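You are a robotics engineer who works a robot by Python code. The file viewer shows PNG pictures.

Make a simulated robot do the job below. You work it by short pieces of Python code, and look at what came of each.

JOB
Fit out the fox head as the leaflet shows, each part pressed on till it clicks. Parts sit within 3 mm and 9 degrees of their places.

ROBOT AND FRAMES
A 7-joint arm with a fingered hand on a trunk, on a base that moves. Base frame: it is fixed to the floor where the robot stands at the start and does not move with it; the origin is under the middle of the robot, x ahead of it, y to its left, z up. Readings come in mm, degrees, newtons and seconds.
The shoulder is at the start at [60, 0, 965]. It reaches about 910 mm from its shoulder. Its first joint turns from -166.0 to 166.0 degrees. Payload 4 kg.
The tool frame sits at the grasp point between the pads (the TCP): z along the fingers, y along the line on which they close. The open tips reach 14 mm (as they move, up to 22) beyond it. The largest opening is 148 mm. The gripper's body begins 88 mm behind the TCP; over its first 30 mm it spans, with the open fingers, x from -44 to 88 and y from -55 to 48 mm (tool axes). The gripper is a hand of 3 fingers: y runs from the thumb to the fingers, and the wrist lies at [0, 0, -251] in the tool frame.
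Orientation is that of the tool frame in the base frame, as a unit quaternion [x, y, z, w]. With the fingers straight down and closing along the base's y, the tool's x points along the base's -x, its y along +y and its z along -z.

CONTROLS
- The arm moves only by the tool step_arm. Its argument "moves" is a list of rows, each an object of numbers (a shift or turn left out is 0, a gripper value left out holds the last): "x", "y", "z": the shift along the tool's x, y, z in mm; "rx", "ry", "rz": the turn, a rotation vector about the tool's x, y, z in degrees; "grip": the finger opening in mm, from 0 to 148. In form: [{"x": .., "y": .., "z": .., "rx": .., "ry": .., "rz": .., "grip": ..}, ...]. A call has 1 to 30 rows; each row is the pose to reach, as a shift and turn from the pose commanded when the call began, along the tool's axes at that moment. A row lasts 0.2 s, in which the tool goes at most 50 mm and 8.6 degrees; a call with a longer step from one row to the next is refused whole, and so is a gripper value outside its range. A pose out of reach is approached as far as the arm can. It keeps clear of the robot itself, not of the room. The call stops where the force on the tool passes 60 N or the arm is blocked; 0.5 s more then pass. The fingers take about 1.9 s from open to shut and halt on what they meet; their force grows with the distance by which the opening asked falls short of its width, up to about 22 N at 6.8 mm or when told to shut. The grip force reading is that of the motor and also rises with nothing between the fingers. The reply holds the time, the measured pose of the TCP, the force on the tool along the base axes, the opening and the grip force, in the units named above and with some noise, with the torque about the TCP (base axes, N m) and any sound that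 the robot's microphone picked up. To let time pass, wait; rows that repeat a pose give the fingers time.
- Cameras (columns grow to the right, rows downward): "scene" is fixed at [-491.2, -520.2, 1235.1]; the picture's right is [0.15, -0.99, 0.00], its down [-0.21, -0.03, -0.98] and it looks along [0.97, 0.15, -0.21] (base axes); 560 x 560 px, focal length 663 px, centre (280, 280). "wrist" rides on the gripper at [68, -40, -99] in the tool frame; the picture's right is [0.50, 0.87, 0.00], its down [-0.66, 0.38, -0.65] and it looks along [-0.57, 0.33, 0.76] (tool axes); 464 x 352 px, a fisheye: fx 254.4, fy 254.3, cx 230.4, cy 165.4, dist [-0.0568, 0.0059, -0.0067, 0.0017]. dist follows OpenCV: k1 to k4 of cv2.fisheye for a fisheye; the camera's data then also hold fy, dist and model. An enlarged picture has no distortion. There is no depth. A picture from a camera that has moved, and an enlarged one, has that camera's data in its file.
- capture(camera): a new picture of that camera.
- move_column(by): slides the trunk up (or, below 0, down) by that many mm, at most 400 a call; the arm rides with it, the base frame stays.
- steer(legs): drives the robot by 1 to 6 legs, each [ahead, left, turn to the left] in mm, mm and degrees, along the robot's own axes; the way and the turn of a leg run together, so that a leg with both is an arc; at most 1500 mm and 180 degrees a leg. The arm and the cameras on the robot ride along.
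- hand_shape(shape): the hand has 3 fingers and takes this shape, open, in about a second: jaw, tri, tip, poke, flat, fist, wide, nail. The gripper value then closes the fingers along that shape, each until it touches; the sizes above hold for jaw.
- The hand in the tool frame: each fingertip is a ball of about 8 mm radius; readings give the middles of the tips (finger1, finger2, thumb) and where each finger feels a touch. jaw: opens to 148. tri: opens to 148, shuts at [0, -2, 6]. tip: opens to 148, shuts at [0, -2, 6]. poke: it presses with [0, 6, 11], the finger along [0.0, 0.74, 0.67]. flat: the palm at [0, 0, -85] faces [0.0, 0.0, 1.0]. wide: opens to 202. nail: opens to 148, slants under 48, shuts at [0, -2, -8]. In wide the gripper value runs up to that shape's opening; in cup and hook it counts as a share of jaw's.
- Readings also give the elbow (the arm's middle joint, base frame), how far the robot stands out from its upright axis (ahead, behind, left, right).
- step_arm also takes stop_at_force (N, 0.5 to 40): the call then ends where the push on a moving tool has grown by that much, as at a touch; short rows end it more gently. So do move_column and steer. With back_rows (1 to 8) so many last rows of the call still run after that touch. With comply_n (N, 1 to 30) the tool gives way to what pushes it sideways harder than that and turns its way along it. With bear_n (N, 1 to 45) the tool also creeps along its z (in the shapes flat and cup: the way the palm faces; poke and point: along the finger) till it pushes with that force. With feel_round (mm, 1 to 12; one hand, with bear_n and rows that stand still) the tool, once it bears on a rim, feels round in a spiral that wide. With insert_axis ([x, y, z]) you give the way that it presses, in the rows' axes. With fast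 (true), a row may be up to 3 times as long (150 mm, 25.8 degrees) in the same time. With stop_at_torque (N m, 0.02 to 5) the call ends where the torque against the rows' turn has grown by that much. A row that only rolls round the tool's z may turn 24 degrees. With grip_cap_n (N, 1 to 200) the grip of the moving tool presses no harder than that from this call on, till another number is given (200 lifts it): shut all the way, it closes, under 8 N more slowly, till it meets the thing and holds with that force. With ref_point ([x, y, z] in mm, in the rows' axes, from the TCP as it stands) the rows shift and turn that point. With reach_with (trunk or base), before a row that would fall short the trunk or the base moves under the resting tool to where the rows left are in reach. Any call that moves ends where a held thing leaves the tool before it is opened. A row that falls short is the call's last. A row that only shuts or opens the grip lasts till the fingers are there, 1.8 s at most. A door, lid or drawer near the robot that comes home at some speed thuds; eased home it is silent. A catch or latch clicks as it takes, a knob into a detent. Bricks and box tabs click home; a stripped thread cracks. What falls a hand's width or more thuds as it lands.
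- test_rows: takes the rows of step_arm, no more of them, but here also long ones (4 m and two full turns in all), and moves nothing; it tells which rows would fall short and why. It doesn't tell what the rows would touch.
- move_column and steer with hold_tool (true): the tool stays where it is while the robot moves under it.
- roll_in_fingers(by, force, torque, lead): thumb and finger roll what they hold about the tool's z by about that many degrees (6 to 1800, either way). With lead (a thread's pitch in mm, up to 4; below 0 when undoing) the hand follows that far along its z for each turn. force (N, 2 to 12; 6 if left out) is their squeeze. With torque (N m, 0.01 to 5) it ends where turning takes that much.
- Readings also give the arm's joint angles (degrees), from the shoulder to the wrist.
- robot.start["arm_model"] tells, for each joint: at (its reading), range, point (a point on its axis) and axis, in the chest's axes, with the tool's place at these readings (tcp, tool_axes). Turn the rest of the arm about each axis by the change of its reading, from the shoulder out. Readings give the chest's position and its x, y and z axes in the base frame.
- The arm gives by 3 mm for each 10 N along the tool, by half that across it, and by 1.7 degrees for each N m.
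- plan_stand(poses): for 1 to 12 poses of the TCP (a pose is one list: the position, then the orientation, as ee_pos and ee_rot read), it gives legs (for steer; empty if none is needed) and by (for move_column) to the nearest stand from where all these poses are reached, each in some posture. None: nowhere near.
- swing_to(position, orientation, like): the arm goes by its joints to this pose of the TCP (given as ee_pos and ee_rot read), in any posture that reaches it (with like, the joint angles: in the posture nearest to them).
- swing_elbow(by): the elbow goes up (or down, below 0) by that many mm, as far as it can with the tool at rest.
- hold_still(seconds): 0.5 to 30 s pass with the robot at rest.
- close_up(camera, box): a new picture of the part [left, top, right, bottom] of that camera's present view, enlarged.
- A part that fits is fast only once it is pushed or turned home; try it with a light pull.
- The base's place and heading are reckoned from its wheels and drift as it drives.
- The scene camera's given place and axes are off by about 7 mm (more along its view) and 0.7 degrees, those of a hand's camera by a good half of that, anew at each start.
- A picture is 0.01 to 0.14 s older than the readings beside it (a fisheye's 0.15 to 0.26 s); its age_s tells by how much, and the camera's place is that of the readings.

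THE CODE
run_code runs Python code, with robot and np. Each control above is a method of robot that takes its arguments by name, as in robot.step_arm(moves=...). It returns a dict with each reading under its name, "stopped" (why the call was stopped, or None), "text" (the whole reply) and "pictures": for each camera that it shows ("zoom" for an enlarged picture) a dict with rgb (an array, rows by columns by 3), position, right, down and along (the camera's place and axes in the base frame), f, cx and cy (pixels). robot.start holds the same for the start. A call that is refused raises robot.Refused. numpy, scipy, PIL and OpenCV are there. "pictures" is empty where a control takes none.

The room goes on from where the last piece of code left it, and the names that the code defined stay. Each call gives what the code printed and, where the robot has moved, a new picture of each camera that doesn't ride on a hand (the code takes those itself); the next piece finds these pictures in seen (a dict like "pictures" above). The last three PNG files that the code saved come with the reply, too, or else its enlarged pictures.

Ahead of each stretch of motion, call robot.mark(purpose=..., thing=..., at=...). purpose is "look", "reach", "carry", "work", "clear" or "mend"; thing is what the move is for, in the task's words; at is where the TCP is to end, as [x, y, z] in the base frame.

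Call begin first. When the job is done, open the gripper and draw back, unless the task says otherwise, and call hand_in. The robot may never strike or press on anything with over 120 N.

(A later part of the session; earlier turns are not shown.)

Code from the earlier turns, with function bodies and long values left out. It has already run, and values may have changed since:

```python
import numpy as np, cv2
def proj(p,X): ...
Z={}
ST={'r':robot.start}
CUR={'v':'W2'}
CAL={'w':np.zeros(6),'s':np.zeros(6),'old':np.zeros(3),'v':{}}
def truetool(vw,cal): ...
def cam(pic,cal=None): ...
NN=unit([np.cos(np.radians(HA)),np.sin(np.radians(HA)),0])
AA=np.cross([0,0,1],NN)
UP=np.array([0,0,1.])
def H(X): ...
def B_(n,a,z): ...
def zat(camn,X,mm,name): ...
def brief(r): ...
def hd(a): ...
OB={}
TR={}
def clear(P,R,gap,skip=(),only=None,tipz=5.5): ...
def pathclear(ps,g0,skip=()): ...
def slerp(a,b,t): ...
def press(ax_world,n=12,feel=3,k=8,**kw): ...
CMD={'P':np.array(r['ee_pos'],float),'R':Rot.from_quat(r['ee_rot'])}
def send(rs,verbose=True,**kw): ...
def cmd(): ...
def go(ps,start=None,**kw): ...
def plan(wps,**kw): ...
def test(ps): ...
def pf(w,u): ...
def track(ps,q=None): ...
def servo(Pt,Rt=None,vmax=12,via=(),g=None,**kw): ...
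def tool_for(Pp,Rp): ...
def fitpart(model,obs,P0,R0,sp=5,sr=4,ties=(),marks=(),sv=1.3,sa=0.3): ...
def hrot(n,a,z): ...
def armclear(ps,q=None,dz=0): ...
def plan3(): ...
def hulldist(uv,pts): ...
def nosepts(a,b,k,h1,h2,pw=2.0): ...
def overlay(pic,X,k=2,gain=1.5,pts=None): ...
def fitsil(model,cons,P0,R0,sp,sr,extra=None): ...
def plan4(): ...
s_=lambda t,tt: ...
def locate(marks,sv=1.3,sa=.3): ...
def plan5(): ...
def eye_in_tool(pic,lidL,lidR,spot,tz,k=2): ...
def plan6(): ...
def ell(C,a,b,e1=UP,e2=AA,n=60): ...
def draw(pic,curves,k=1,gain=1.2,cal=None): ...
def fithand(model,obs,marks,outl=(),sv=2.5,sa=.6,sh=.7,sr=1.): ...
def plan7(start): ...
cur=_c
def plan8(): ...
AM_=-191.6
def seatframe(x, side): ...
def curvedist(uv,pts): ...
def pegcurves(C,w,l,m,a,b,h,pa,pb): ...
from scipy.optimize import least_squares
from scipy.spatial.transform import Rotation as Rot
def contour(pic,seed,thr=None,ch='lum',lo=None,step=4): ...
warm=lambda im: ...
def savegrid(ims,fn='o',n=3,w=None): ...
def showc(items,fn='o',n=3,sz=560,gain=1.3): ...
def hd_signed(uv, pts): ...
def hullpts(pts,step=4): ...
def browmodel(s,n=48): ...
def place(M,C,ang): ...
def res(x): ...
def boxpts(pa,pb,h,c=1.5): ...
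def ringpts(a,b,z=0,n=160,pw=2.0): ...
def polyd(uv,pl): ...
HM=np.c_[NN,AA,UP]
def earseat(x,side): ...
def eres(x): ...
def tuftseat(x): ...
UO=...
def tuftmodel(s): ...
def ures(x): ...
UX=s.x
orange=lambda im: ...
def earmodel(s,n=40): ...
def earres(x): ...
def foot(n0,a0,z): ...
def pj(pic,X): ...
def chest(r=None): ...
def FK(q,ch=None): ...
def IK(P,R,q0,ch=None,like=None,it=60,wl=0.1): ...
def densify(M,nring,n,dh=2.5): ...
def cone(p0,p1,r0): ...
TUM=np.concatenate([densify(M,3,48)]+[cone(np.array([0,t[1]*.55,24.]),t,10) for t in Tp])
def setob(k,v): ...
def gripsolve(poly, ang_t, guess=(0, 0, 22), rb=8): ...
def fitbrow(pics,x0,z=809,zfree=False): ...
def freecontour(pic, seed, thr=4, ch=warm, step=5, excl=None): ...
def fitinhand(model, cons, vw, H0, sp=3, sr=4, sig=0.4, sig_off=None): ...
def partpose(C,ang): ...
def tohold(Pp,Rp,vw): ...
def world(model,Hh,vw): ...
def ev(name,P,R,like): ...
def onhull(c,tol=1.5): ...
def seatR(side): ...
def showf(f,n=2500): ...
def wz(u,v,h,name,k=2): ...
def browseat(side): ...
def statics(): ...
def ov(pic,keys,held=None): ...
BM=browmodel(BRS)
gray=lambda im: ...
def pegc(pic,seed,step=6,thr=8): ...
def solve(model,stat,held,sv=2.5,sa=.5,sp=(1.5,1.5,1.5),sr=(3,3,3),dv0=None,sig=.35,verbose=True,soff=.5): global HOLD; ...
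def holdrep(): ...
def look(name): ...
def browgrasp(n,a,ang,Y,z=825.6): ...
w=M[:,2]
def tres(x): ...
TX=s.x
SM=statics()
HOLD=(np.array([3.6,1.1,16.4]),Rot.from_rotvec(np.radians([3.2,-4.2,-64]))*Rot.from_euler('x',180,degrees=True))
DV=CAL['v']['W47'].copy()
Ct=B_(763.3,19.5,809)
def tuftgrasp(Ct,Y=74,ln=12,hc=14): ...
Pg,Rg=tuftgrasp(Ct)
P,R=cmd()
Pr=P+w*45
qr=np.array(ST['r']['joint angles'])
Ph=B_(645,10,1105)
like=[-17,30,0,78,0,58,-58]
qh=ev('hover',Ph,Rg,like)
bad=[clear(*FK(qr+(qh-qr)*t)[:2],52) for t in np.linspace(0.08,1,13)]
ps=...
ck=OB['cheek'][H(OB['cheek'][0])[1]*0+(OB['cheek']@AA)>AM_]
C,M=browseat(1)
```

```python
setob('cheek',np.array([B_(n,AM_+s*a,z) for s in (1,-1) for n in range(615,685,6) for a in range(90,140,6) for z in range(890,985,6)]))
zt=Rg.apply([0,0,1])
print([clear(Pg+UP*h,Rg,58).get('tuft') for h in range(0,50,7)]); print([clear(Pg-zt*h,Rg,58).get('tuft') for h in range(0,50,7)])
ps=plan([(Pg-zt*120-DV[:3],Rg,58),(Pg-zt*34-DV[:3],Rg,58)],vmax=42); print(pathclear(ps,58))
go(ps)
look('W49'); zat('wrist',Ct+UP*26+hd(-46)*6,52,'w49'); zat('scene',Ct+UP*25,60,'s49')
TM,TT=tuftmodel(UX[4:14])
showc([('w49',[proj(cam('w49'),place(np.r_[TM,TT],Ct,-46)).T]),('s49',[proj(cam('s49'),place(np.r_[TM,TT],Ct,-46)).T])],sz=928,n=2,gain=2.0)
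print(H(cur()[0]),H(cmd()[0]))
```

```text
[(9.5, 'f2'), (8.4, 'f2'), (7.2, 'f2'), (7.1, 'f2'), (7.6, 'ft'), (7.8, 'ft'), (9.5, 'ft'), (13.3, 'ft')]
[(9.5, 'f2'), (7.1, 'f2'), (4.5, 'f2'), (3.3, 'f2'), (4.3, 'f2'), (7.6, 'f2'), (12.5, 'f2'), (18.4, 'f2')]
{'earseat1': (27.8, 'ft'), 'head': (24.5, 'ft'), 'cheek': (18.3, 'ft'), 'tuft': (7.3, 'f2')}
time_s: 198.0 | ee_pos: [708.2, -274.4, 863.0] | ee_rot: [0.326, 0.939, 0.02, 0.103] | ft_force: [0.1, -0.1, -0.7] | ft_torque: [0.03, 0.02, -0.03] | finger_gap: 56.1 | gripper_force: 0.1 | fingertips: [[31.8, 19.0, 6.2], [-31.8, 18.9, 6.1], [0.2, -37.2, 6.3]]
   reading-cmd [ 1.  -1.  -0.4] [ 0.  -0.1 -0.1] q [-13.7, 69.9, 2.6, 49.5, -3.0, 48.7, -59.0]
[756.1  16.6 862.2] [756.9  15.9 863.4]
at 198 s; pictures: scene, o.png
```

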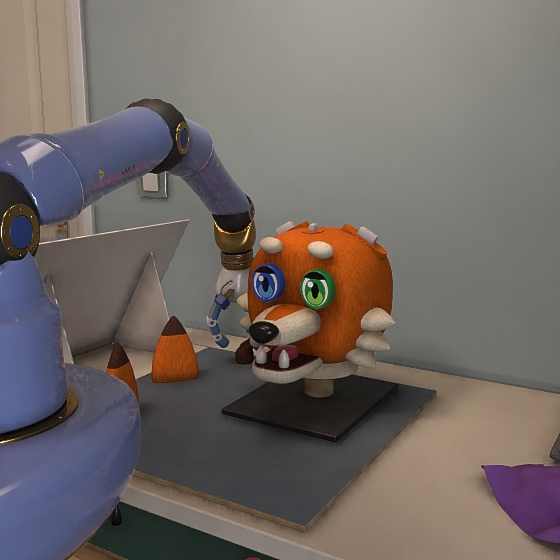

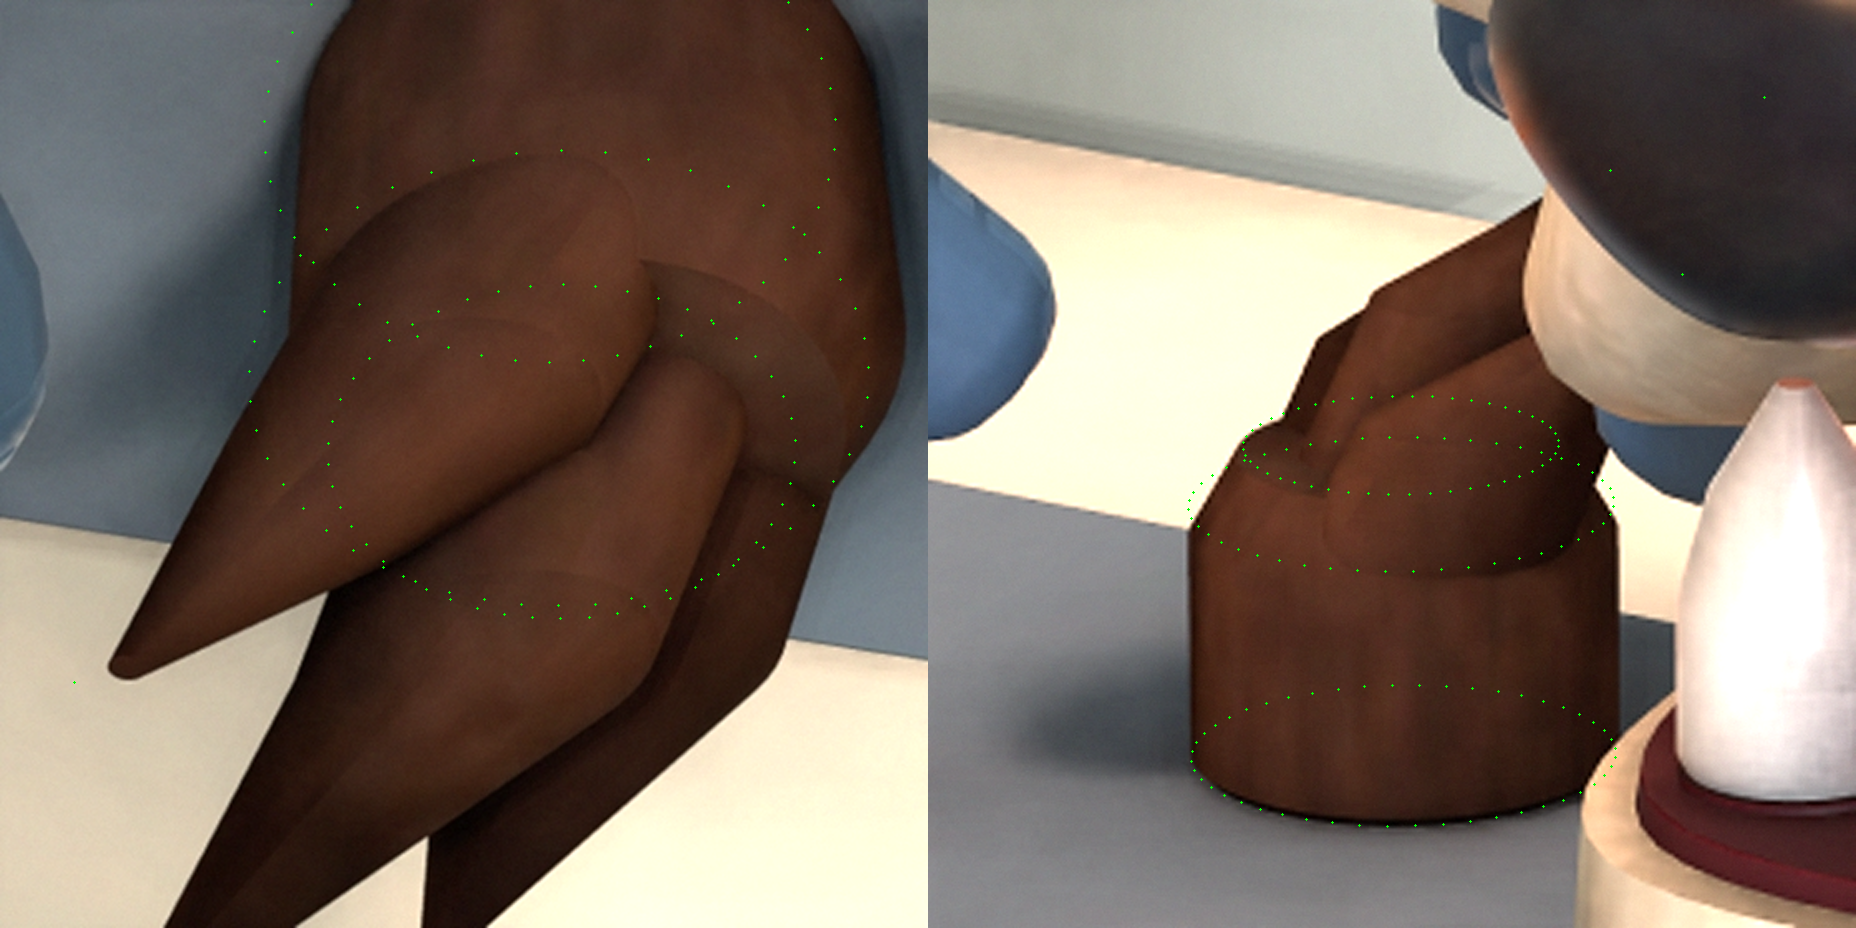

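```python
zat('wrist',Ct+UP*32+hd(-46)*8,82,'w49')
showc([('w49',[proj(cam('w49'),place(np.r_[TM,TT],Ct,-46)).T]),('w44t',[proj(cam('w44t'),place(np.r_[TM,TT],Ct,-46)).T])],sz=928,n=2,gain=2.0)
```

```text
at 198 s; pictures: o.png
```

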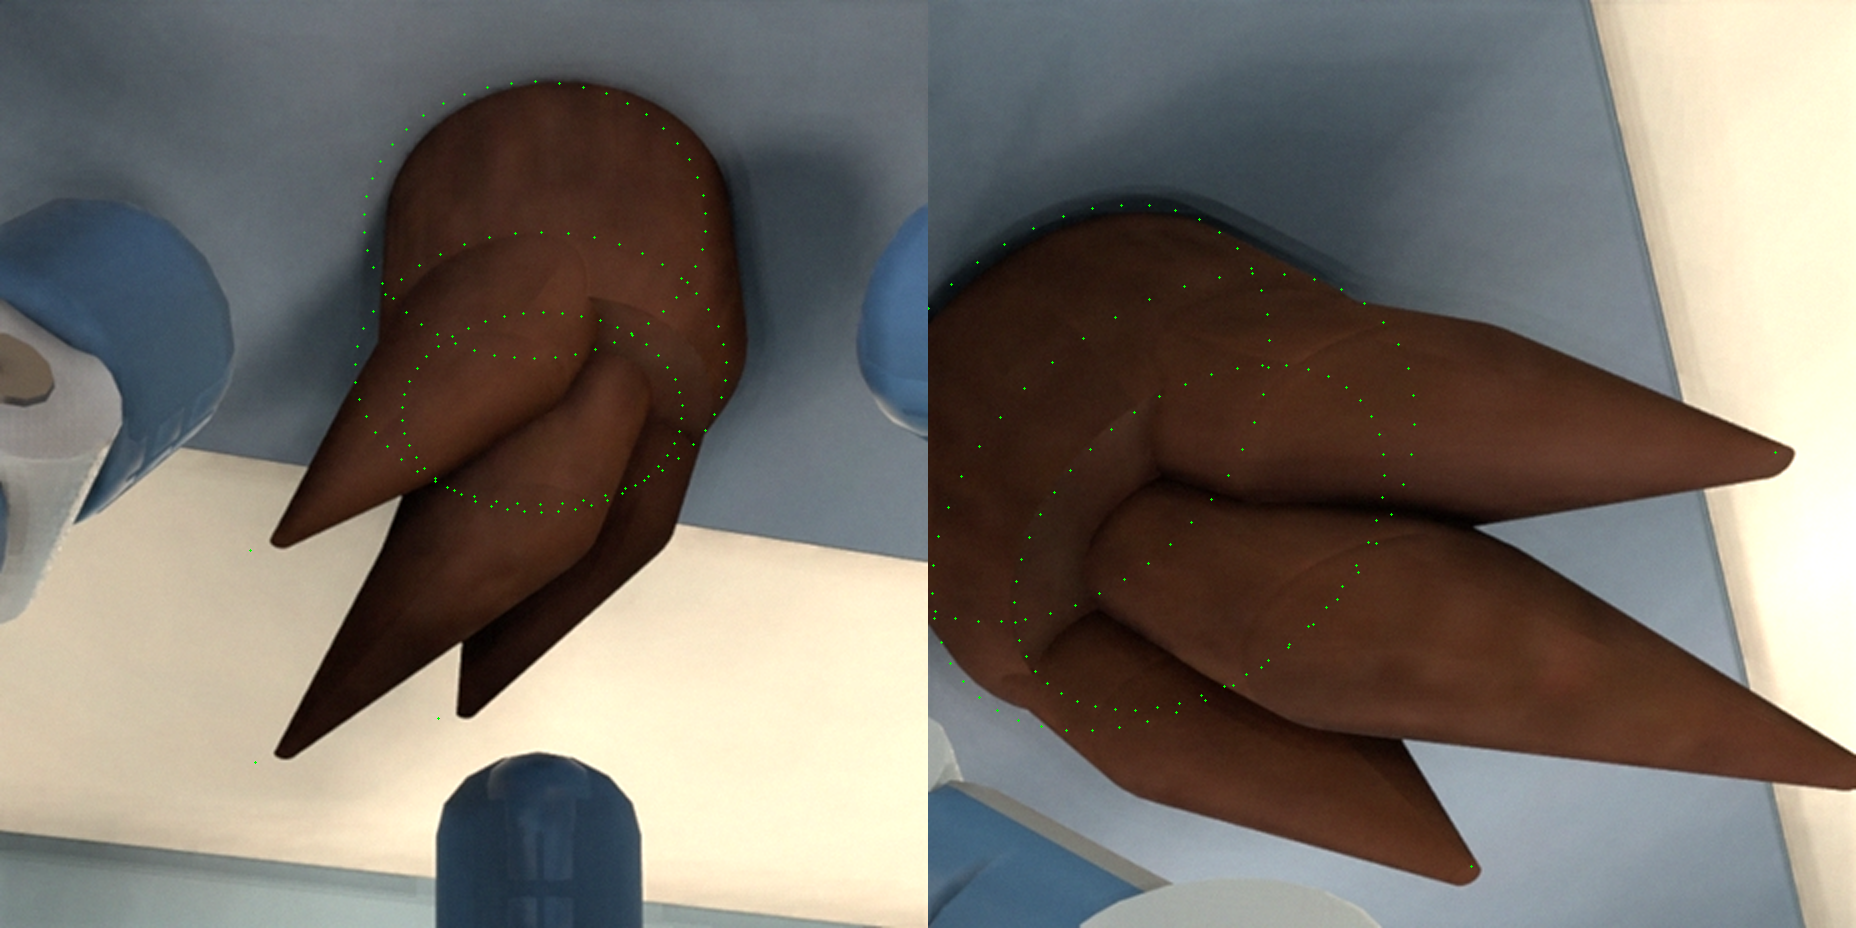

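```python
UO['w49']=(.5,[(380,330),(384,270),(387,215),(400,170),(435,122),(490,91),(555,81),(620,93),(680,130),(718,180),(733,240),(742,295),(747,340),(740,378),(722,408)],[(280,541),(285,752),(467,711)],3.0)
UO['w44t']=(.5,[(2,318),(50,280),(110,238),(170,216),(230,212),(290,228),(350,260),(410,292),(5,630),(40,668),(75,697)],[(548,872),(930,775),(856,460)],1.5)
UO['w44t']=(.5,UO['w44t'][1],[(541,872),(932,775),(856,460)],1.5)
x0=np.r_[UX[:14],np.zeros(2*len(UO))]
s=least_squares(ures,x0,loss='soft_l1'); UX=s.x; print(s.cost,UX.round(1))
TM,TT=tuftmodel(UX[4:14])
def r49(p):
    k,pg,tips,_=UO['w49']; c=cam('w49'); C_=B_(*p[:3]); sc=Z['w49']['f']/np.linalg.norm(C_-c['position'])
    return np.r_[hd_signed(np.array(pg)*k,proj(c,place(TM,C_,p[3])).T)/sc/.3,((proj(c,place(TT,C_,p[3])).T-np.array(tips)*k)/sc/.3).ravel(),(p[2]-809.5)/1.5]
s=least_squares(r49,UX[:4]); print(s.x.round(1),s.cost); p49=s.x
Pg,Rg=tuftgrasp(B_(*p49[:3]),Y=p49[3]+120,hc=13.5); print(H(Pg))
```

```text
16.45375046953043 [763.7  19.1 808.5 -46.8  17.8  18.   18.7  25.8   0.8  30.6  55.4  20.6
  15.5  45.3  -0.2  -0.3   1.3   0.8   0.5  -0.6  -0.2  -1.    3.1  -0.2
   0.7   0.6]
[763.5  22.  807.8 -46.5] 8.780322029565694
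[762.3  21.7 826.9]
at 198 s; pictures: none, as the robot has not moved
```

```python
Cg=B_(763.5,22,808.3)
Pg,Rg=tuftgrasp(Cg,Y=-46.5+120,ln=10,hc=13.3); print(H(Pg))
Pc,Rc=cur(); Pm,Rm=cmd(); dR=Rg*Rc.inv()
ps=plan([(Pm+Pg+UP*20-Pc,dR*Rm,56),(Pm+Pg-Pc,dR*Rm,50)],vmax=10); test(ps)
go(ps,stop_at_force=3.5)
if not ST['r']['stopped']:
    send([dict(grip=0)],grip_cap_n=12)
look('W50'); zat('wrist',Cg+UP*30+hd(-46)*8,82,'w50'); zat('scene',Cg+UP*25,70,'s50')
showc([('w50',[proj(cam('w50'),place(np.r_[TM,TT],Cg,-46.5)).T]),('s50',[proj(cam('s50'),place(np.r_[TM,TT],Ct,-46.5)).T])],sz=928,n=2,gain=2.0)
print(H(cur()[0]),H(cmd()[0]))
```

```text
[762.5  21.8 827.2]
5 every row is in reach
time_s: 200.0 | ee_pos: [715.4, -271.6, 828.8] | ee_rot: [0.329, 0.94, 0.013, 0.084] | ft_force: [-0.6, -0.8, 0.4] | ft_torque: [-0.04, -0.02, -0.01] | finger_gap: 49.0 | gripper_force: 0.1 | fingertips: [[28.3, 16.0, 5.7], [-29.1, 15.9, 6.1], [0.0, -33.3, 6.0]]
   reading-cmd [ 0.3 -0.5  0.4] [-0.1 -0.   0.2] q [-14.6, 79.1, 2.3, 36.3, -3.2, 54.9, -58.4]
time_s: 201.2 | ee_pos: [715.5, -271.6, 829.0] | ee_rot: [0.329, 0.94, 0.013, 0.084] | ft_force: [0.1, 1.1, 0.6] | mean force: [0.12, -0.17, 0.1] | ft_torque: [0.0, -0.01, -0.01] | finger_gap: 31.7 | gripper_force: 8.5 | fingertips: [[19.3, 11.4, 6.0], [-19.9, 10.2, 6.1], [0.5, -24.6, 5.4]] | touch: [[16.4, 7.5, 6.2], [-15.0, 8.9, 4.4], [0.5, -18.2, 6.4]]
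   reading-cmd [ 0.4 -0.5  0.6] [-0.1 -0.   0.2] q [-14.6, 79.1, 2.3, 36.4, -3.2, 54.8, -58.3]
[762.7  22.1 825.4] [763.4  21.1 828.4]
at 201 s; pictures: scene, o.png
```

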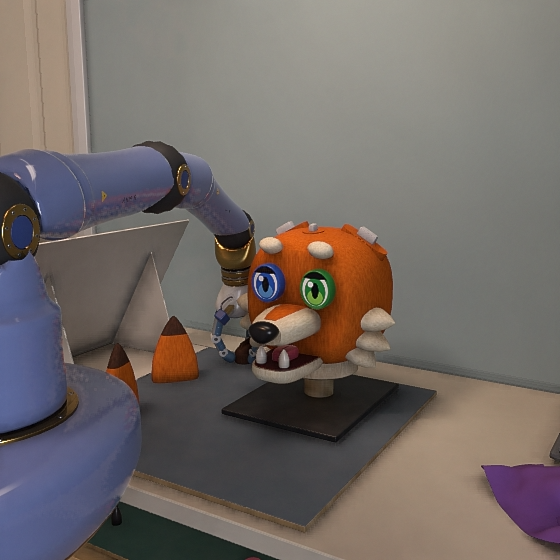

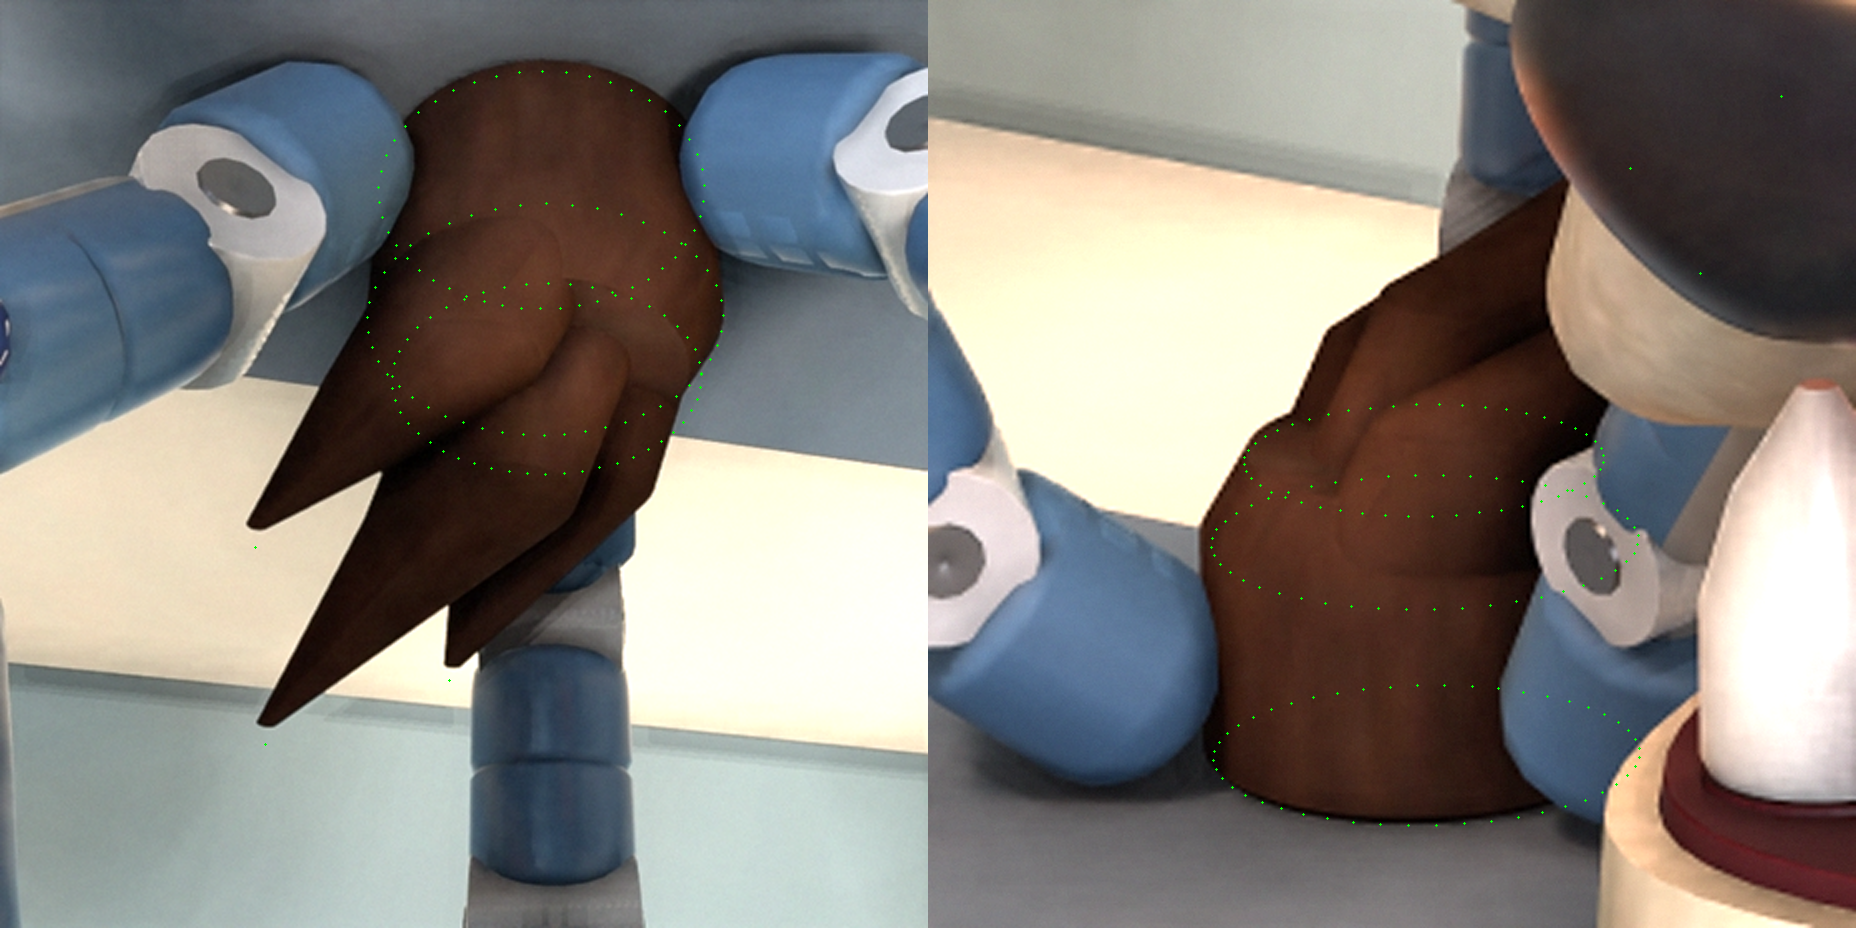

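```python
def solve(model,stat,held,sv=2.5,sa=.5,sp=(1.5,1.5,1.5),sr=(3,3,3),dv0=None,sig=.35,verbose=True,soff=.5,tips=(),soff0=(0,0)):
    global HOLD
    vw=CUR['v']; dv0=np.zeros(6) if dv0 is None else np.array(dv0,float); H0=HOLD
    def pose(x): return H0[0]+x[6:9], Rot.from_rotvec(np.radians(x[9:12]))*H0[1]
    def f(x):
        CAL['v'][vw]=dv0+x[:6]; Pc,Rm=truetool(vw,CAL); o=list(x[:3]/sv)+list(x[3:6]/sa)+list(x[6:9]/np.array(sp))+list(x[9:12]/np.array(sr))+list(x[12:14]/soff)
        def pr(pic,X,heldp):
            c=cam(pic); sc=Z[pic]['f']/np.linalg.norm(X.mean(0)-c['position']); uv=proj(c,X).T
            if Z[pic]['view']=='S': uv=uv+(x[12:14]+np.array(soff0)*heldp)*sc
            return uv,sc
        def add(pic,X,pts,rim=False,s=sig,heldp=0):
            uv,sc=pr(pic,X,heldp); d=polyd(pts,uv) if rim else hd_signed(pts,uv)
            o.extend(d/sc/s/np.sqrt(max(1,len(pts)/15)))
        for pic,key,pts in stat: add(pic,SM[key],np.array(pts,float),key[1]=='s',sig*1.3)
        if model is not None:
            p,r=pose(x); X=Pc+(p+r.apply(model))@Rm.T
            for pic,pts in held: add(pic,X,np.array(pts,float),heldp=1)
            for pic,mp,uv0 in tips:
                uv,sc=pr(pic,Pc+(p+r.apply(np.atleast_2d(mp)))@Rm.T,1); o.extend(((uv-np.array(uv0))/sc/sig).ravel())
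        return np.array(o)
    s=least_squares(f,np.zeros(14),loss='soft_l1'); f(s.x); HOLD=pose(s.x)
    if verbose: print('view d',H(CAL['v'][vw][:3]).round(1),H(CAL['v'][vw][3:]).round(2),'hold d',s.x[6:12].round(1),'soff',s.x[12:].round(1),'cost',round(s.cost,1))
    return s
HOLD=tohold(*partpose(Cg-UP*1.5,-46.5),cur())
ch=np.array([(405,118),(440,88),(490,67),(545,60),(600,67),(650,90),(685,122),(720,262),(724,300),(716,340),(700,368),(370,270),(368,305)])/2
solve(TM,[],[('w50',ch)],tips=[('w50',TT,np.array([(257,523),(267,720),(455,660)])/2)],dv0=DV,sv=.01,sa=.01,sp=(2,2,2),sr=(2,2,3)); holdrep()
print('axis in tool',HOLD[1].apply([0,0,1]).round(3)*100)
C,M=tuftseat(TX); w=M[:,2]; Rp=Rot.from_matrix(M)*Rot.from_euler('z',180,degrees=True)
OB.pop('tuft'); TR.pop('tuft',None)
Pf,Rf=tool_for(C,Rp); print(H(Pf),(HM.T@Rf.as_matrix()).round(2),clear(Pf,Rf,32),clear(Pf,Rf,48))
Pt,Rt=tool_for(C+w*34,Rp); P,R=cmd()
ev('place',Pt,Rt,[5,30,0,60,0,90,50])
wps=[(P+UP*50-NN*6,R,0),(B_(735,15,960),slerp(R,Rt,.15),0),(B_(670,-10,1110),slerp(R,Rt,.5),0),(B_(645,-100,1165),slerp(R,Rt,.85),0),(Pt-DV[:3],Rt,0)]
ps=plan(wps,vmax=42,wmax=8.3); print(len(ps)); test(ps); print(pathclear(ps[1:],32,skip=('table',))); print(armclear(ps))
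def partclear(ps,model,skip=('table',)):
    from scipy.spatial import cKDTree
    o={}
    for P_,R_,_ in ps:
        X=P_+R_.apply(HOLD[0]+HOLD[1].apply(model))
        for k,v in OB.items():
            if k in skip: continue
            if k not in TR: TR[k]=cKDTree(v)
            d=TR[k].query(X,distance_upper_bound=45)[0].min()
            if d<45: o[k]=min(o.get(k,99),round(float(d),1))
    return o
print(partclear(ps,TUM[::5]))
```

```text
view d [-1.6  1.6 -1.6] [ 0.4 -0.1  0.3] hold d [-0.1  0.6  0.8 -1.2 -0.2 -0.9] soff [0. 0.] cost 2.7
HOLD [ 1.9 -1.  19.2] [  -9.5    8.1 -150.4]
axis in tool [-14.4   7.  -98.7]
[ 639.6 -190.9 1113.4] [[ 0.9  0.5 -0. ]
 [ 0.5 -0.9 -0.1]
 [-0.1  0.1 -1. ]] {'head': (5.8, 'f1'), 'earseat1': (26.8, 'f1'), 'earseat-1': (26.8, 'f1')} {'head': (5.6, 'f1'), 'earseat1': (25.7, 'f1'), 'earseat-1': (24.7, 'f1')}
place [-1. 33. -3. 67. -6. 80. 60.] 0.0 dist 591 elbow [ 312. -146. 1416.]
19
19 every row is in reach
{'cheek': (27.2, 'ft')}
({}, array([-18.,  37., -32.,  66.,  11.,  81.,  49.]), np.float64(0.0), array([ 318.6,  -99.1, 1405.4]))
Traceback (most recent call last):
  File "code168", line 47, in <module>
    print(partclear(ps,TUM[::5]))
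          ~~~~~~~~~^^^^^^^^^^^^^
  File "code168", line 44, in partclear
    d=TR[k].query(X,distance_upper_bound=45)[0].min()
      ^^^^^^^^^^^
AttributeError: 'tuple' object has no attribute 'query'
at 201 s; pictures: scene
```

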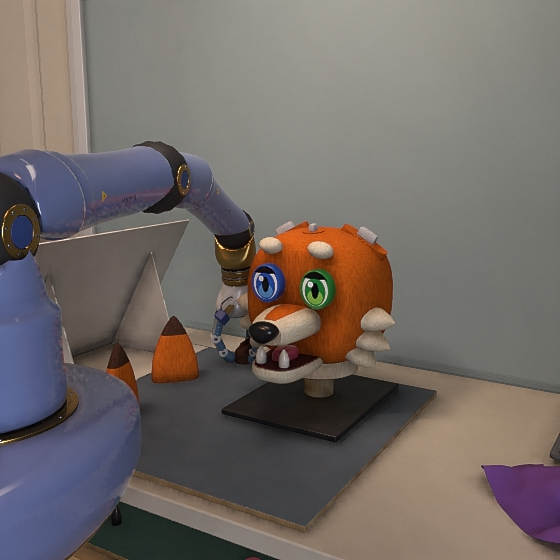

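```python
from scipy.spatial import cKDTree
def partclear(ps,model,skip=('table',)):
    o={}; X=np.concatenate([P_+R_.apply(HOLD[0]+HOLD[1].apply(model)) for P_,R_,_ in ps])
    for k,v in OB.items():
        if k in skip: continue
        d=cKDTree(v).query(X,distance_upper_bound=45)[0].min()
        if d<45: o[k]=round(float(d),1)
    return o
pc=partclear(ps,TUM[::5]); print(pc)
if min(list(pc.values())+[99])>20:
    robot.mark(purpose='carry',thing='tuft',at=list(map(float,Pf)))
    go(ps)
    look('W51')
    Xh=world(np.r_[TM,TT],HOLD,cur())
    zat('wrist',world(np.array([[8,0,25.]]),HOLD,cur())[0],84,'w51h'); zat('wrist',C+UP*4,44,'w51T'); zat('scene',C+UP*42,110,'s51')
    showc([ov('w51h',[],np.r_[TM,TT]),ov('s51',['tp','ts'],np.r_[TM,TT]),ov('w51T',['tp','ts']),('W51',[])],sz=928,n=2,gain=1.6)
```

```text
{'head': 37.7, 'earseat1': 39.2, 'earseat-1': 43.0}
time_s: 205.5 | ee_pos: [518.9, -419.7, 1147.8] | ee_rot: [0.996, 0.06, -0.03, 0.059] | ft_force: [0.7, -0.2, 0.2] | ft_torque: [0.01, -0.01, 0.0] | finger_gap: 31.7 | gripper_force: 12.0 | fingertips: [[19.3, 11.4, 6.0], [-19.8, 11.8, 5.7], [0.5, -24.6, 5.4]] | touch: [[15.4, 7.7, 6.3], [-15.4, 9.0, 4.8], [0.3, -19.6, 6.1]]
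   reading-cmd [ 0.4  1.8 -1. ] [0.  0.1 0.2] q [-18.0, 36.9, -32.7, 65.6, 11.7, 81.0, 49.0]
at 205 s; pictures: scene, o.png
```

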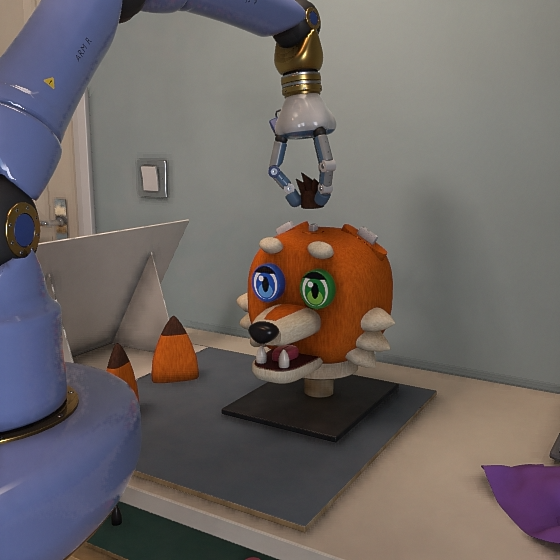

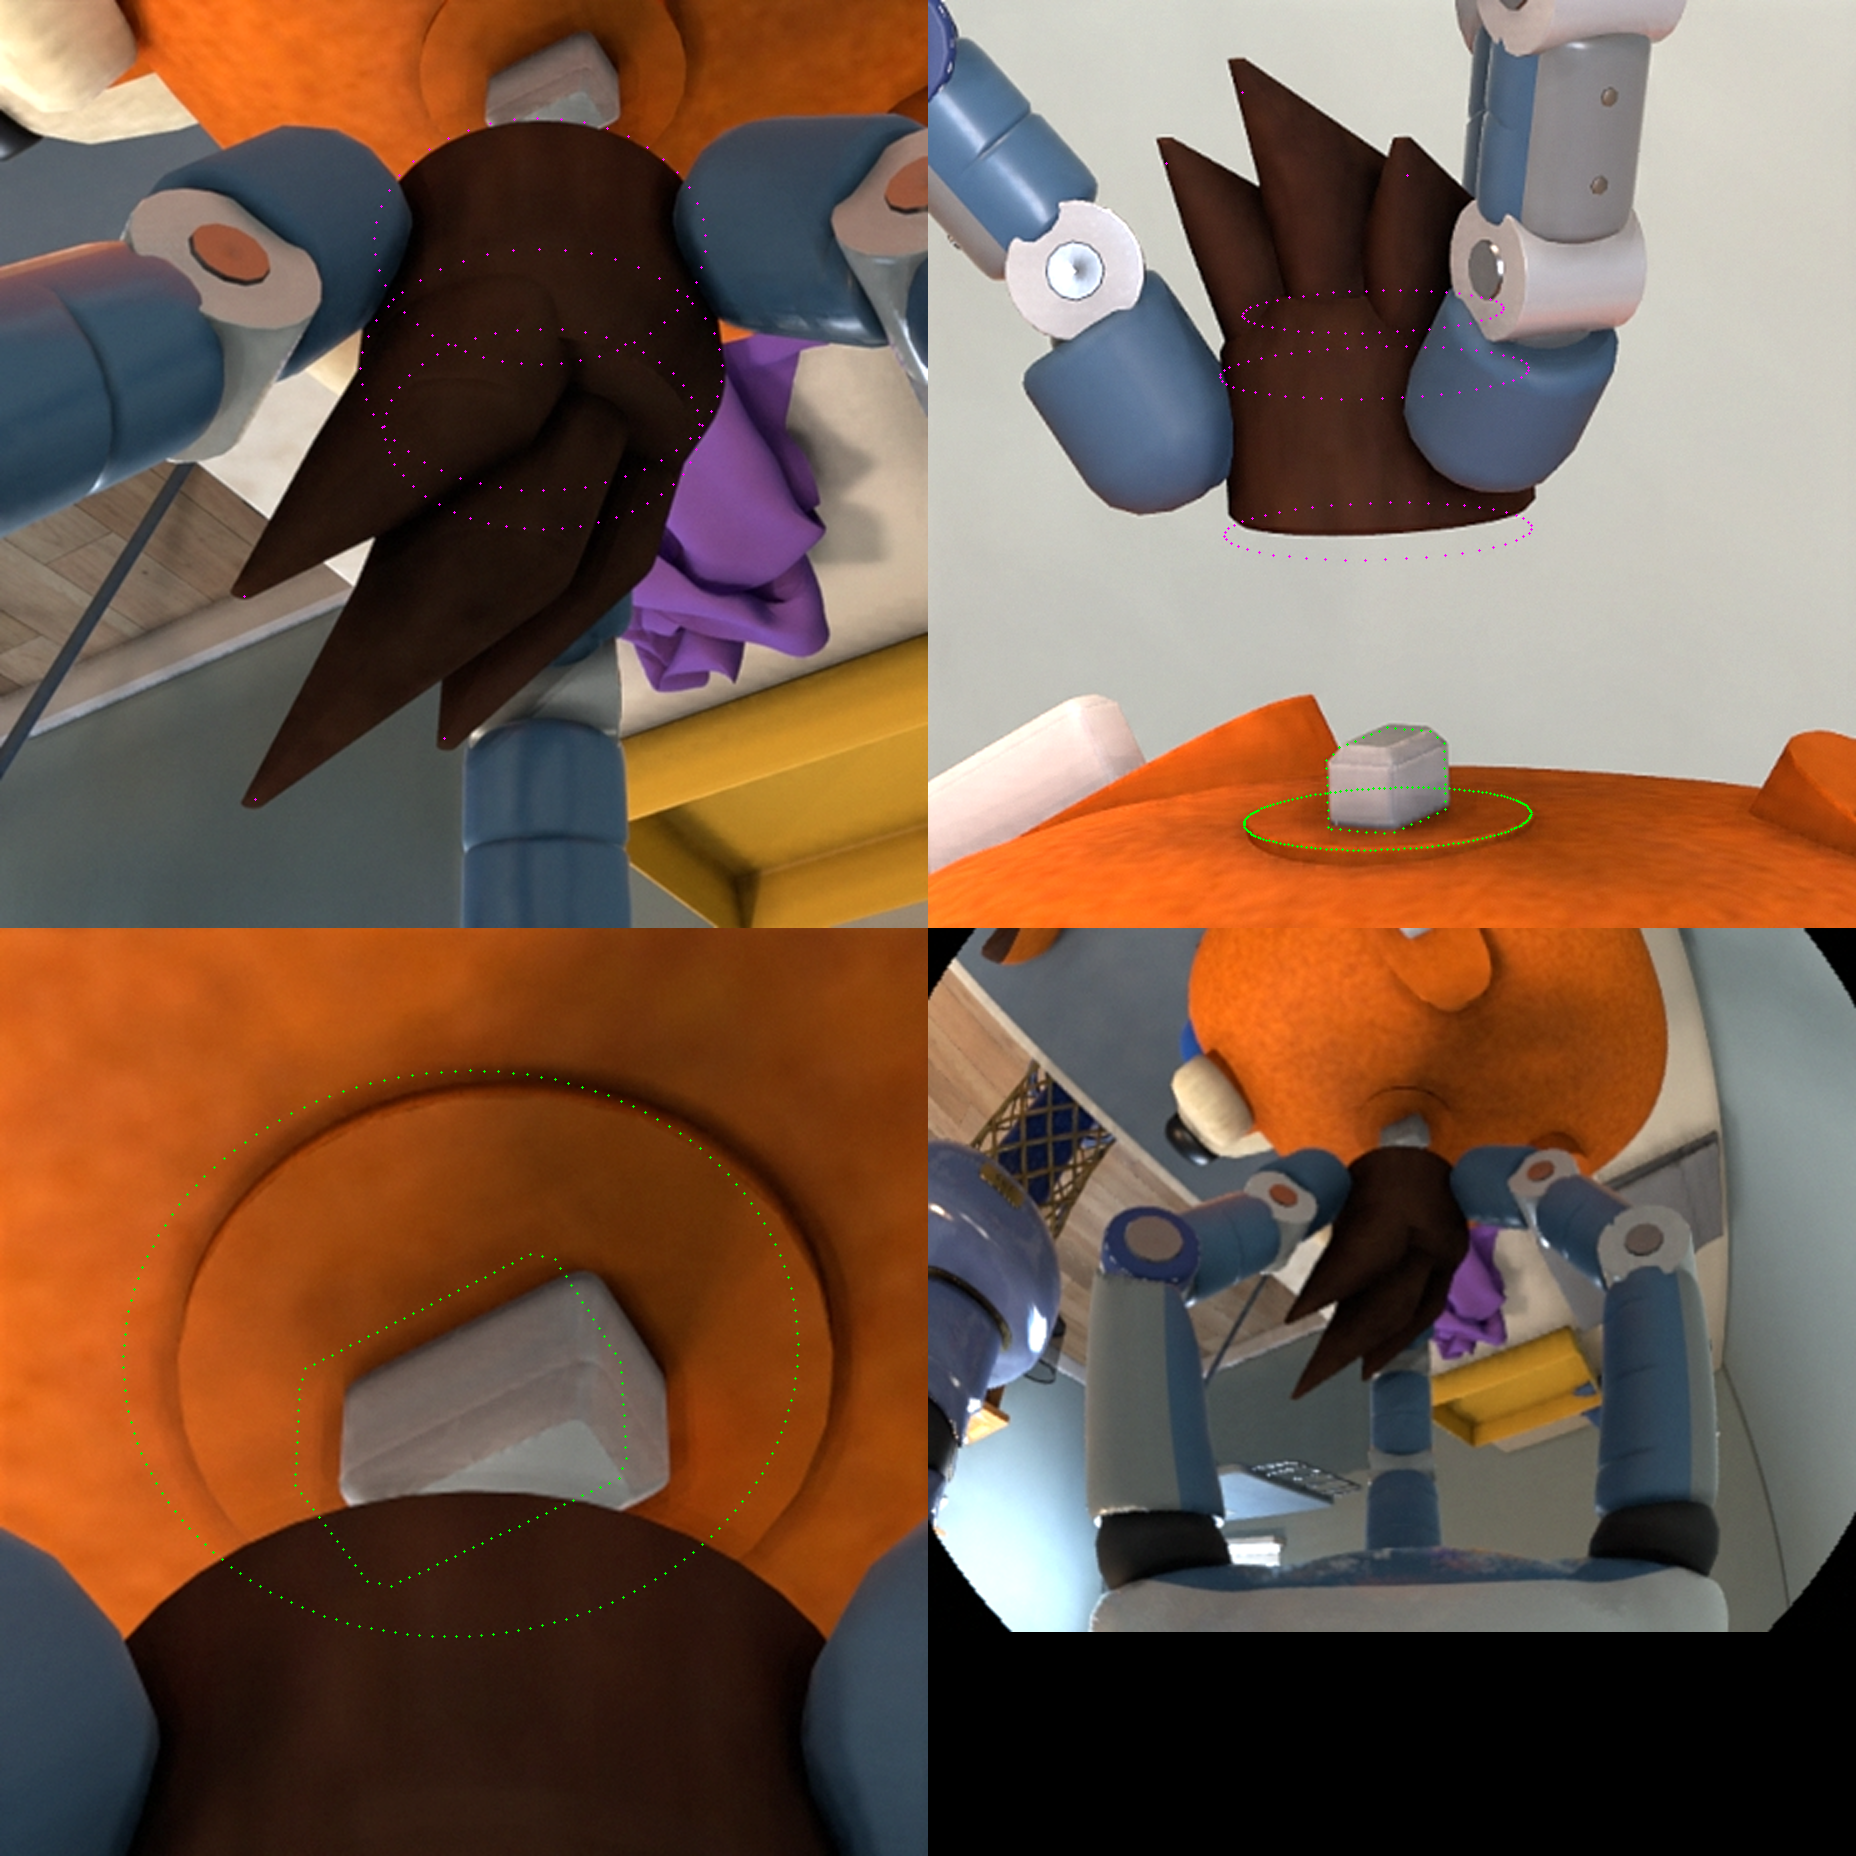

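```python
ks=560/928
ch=np.array([(402,182),(440,148),(490,127),(540,121),(595,128),(640,148),(678,182),(724,345),(723,385),(712,420),(690,455),(362,330),(360,365)])/2
cs=(np.array([(1222,345),(1228,490),(1229,512),(1250,526),(1300,534),(1370,535),(1440,529),(1500,516),(1532,502),(1534,488)])-[928,0])*ks
stat=[('w51T','tp',(np.array([(345,1390),(420,1350),(500,1308),(575,1272),(595,1275),(630,1322),(665,1378),(668,1430),(668,1478),(650,1497),(341,1440),(341,1485)])-[0,928])/2),
      ('w51T','ts',(np.array([(180,1340),(200,1260),(260,1185),(340,1125),(430,1097),(520,1092),(610,1105),(700,1148),(775,1215),(820,1290),(832,1370),(815,1460),(765,1535),(190,1440),(225,1515)])-[0,928])/2),
      ('s51','tp',(np.array([(1330,765),(1330,820),(1345,745),(1390,724),(1425,725),(1447,742),(1447,800),(1398,828)])-[928,0])*ks)]
tips=[('w51h',TT,np.array([(241,591),(252,801),(447,743)])/2),('s51',TT[[0,1,2]],(np.array([(1167,141),(1238,62),(1402,141)])-[928,0])*ks)]
print(proj(cam('s51'),world(TT,HOLD,cur())).T/ks+[928,0])
solve(TM,stat,[('w51h',ch),('s51',cs)],tips=tips,dv0=DV,sv=3,sa=.5,sp=(1.5,1.5,1.5),sr=(2,2,2),soff=.7); holdrep()
Pc,Rc=cur(); Pp=Pc+Rc.apply(HOLD[0]); print('part in seat frame',(M.T@(Pp-C)).round(1), np.degrees((Rp.inv()*Rc*HOLD[1]).as_rotvec()).round(1))
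showc([ov('w51h',['tp'],np.r_[TM,TT]),ov('s51',['tp','ts'],np.r_[TM,TT]),ov('w51T',['tp','ts'])],sz=600,n=3,gain=1.6)
```

```text
[[1165.7  163. ]
 [1241.4   91.4]
 [1406.4  174.3]]
view d [-1.8  3.  -0.1] [1.9 0.8 0. ] hold d [-0.7  1.  -0.1 -2.6 -2.1 -1.2] soff [ 0.9 -0.6] cost 20.1
HOLD [ 1.2  0.  19. ] [  -7.6    4.2 -151.9]
part in seat frame [ 0.4  1.3 35.9] [ 1.1 -1.5  1.5]
at 205 s; pictures: o.png
```

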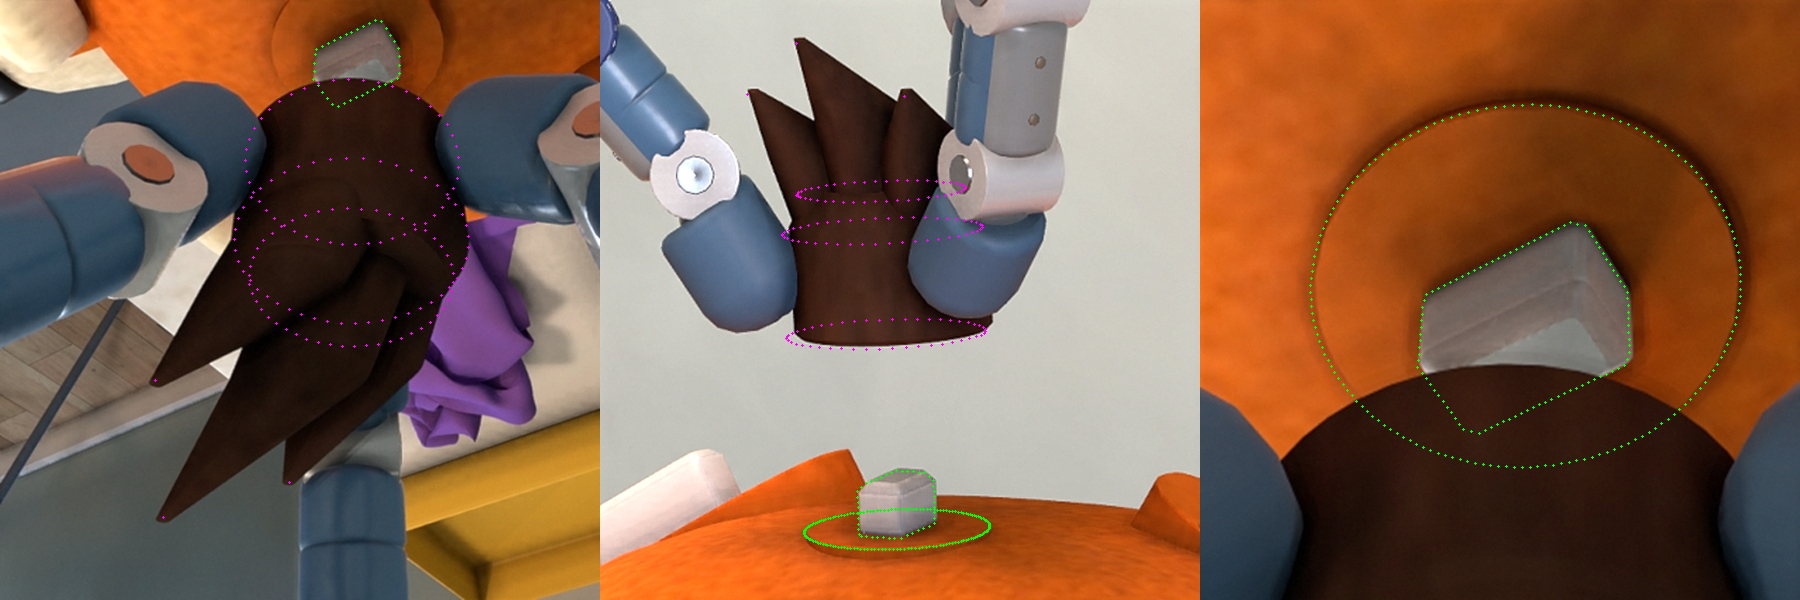

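```python
robot.mark(purpose='work',thing='tuft',at=list(map(float,tool_for(C,Rp)[0])))
Rp2=Rp*Rot.from_rotvec(np.radians([0.4,-0.5,0.5]))
Pt,Rt=tool_for(C+w*11+M[:,1]*0.7,Rp2)
servo(Pt,Rt,vmax=9,stop_at_force=4)
P0_=np.array(ST['r']['ee_pos'])
zat('scene',C+UP*22,70,'s52')
r=press(-w,12,3)
print('moved',(M.T@(np.array(r['ee_pos'])-P0_)).round(1))
zat('scene',C+UP*22,70,'s52b')
Xs=C+Rp.apply(np.r_[TM,TT])
showc([('s52',[proj(cam('s52'),Xs+w*11).T]),('s52b',[proj(cam('s52b'),Xs).T])],n=2,gain=1.5)
```

```text
time_s: 206.9 | ee_pos: [519.9, -420.9, 1123.0] | ee_rot: [0.997, 0.05, -0.021, 0.056] | ft_force: [-0.2, -0.2, -0.1] | ft_torque: [-0.01, -0.04, 0.0] | finger_gap: 32.6 | gripper_force: 12.0 | fingertips: [[20.7, 11.3, 5.8], [-19.8, 11.8, 5.7], [0.4, -24.8, 4.6]] | touch: [[15.9, 8.0, 6.1], [-15.4, 8.6, 5.6], [0.3, -19.4, 5.4]]
   reading-cmd [ 0.3  1.9 -1. ] [0.  0.2 0. ] q [-18.3, 37.1, -32.4, 69.7, 12.4, 76.2, 49.6]
time_s: 209.3 | ee_pos: [521.7, -422.5, 1113.0] | ee_rot: [0.997, 0.049, -0.014, 0.052] | ft_force: [-2.4, 1.1, 3.3] | mean force: [-0.08, -0.07, 4.05] | ft_torque: [0.03, 0.03, 0.04] | finger_gap: 32.8 | gripper_force: 12.3 | fingertips: [[20.7, 11.3, 5.8], [-19.7, 10.8, 4.8], [0.4, -24.8, 4.6]] | touch: [[16.2, 7.8, 5.7], [-14.4, 8.3, 4.9], [0.6, -18.6, 6.0]] | the tool went since the first touch: [0.4, -0.7, -0.8] | heard: snap | stopped in row 8: it sank and bears again, or is held from two sides; the commanded pose is now the measured one
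   reading-cmd [0. 0. 0.] [0. 0. 0.] q [-17.8, 37.4, -31.8, 71.1, 13.3, 74.1, 49.2]
moved [  1.4  -0.8 -10.2]
at 209 s; pictures: scene, o.png
```

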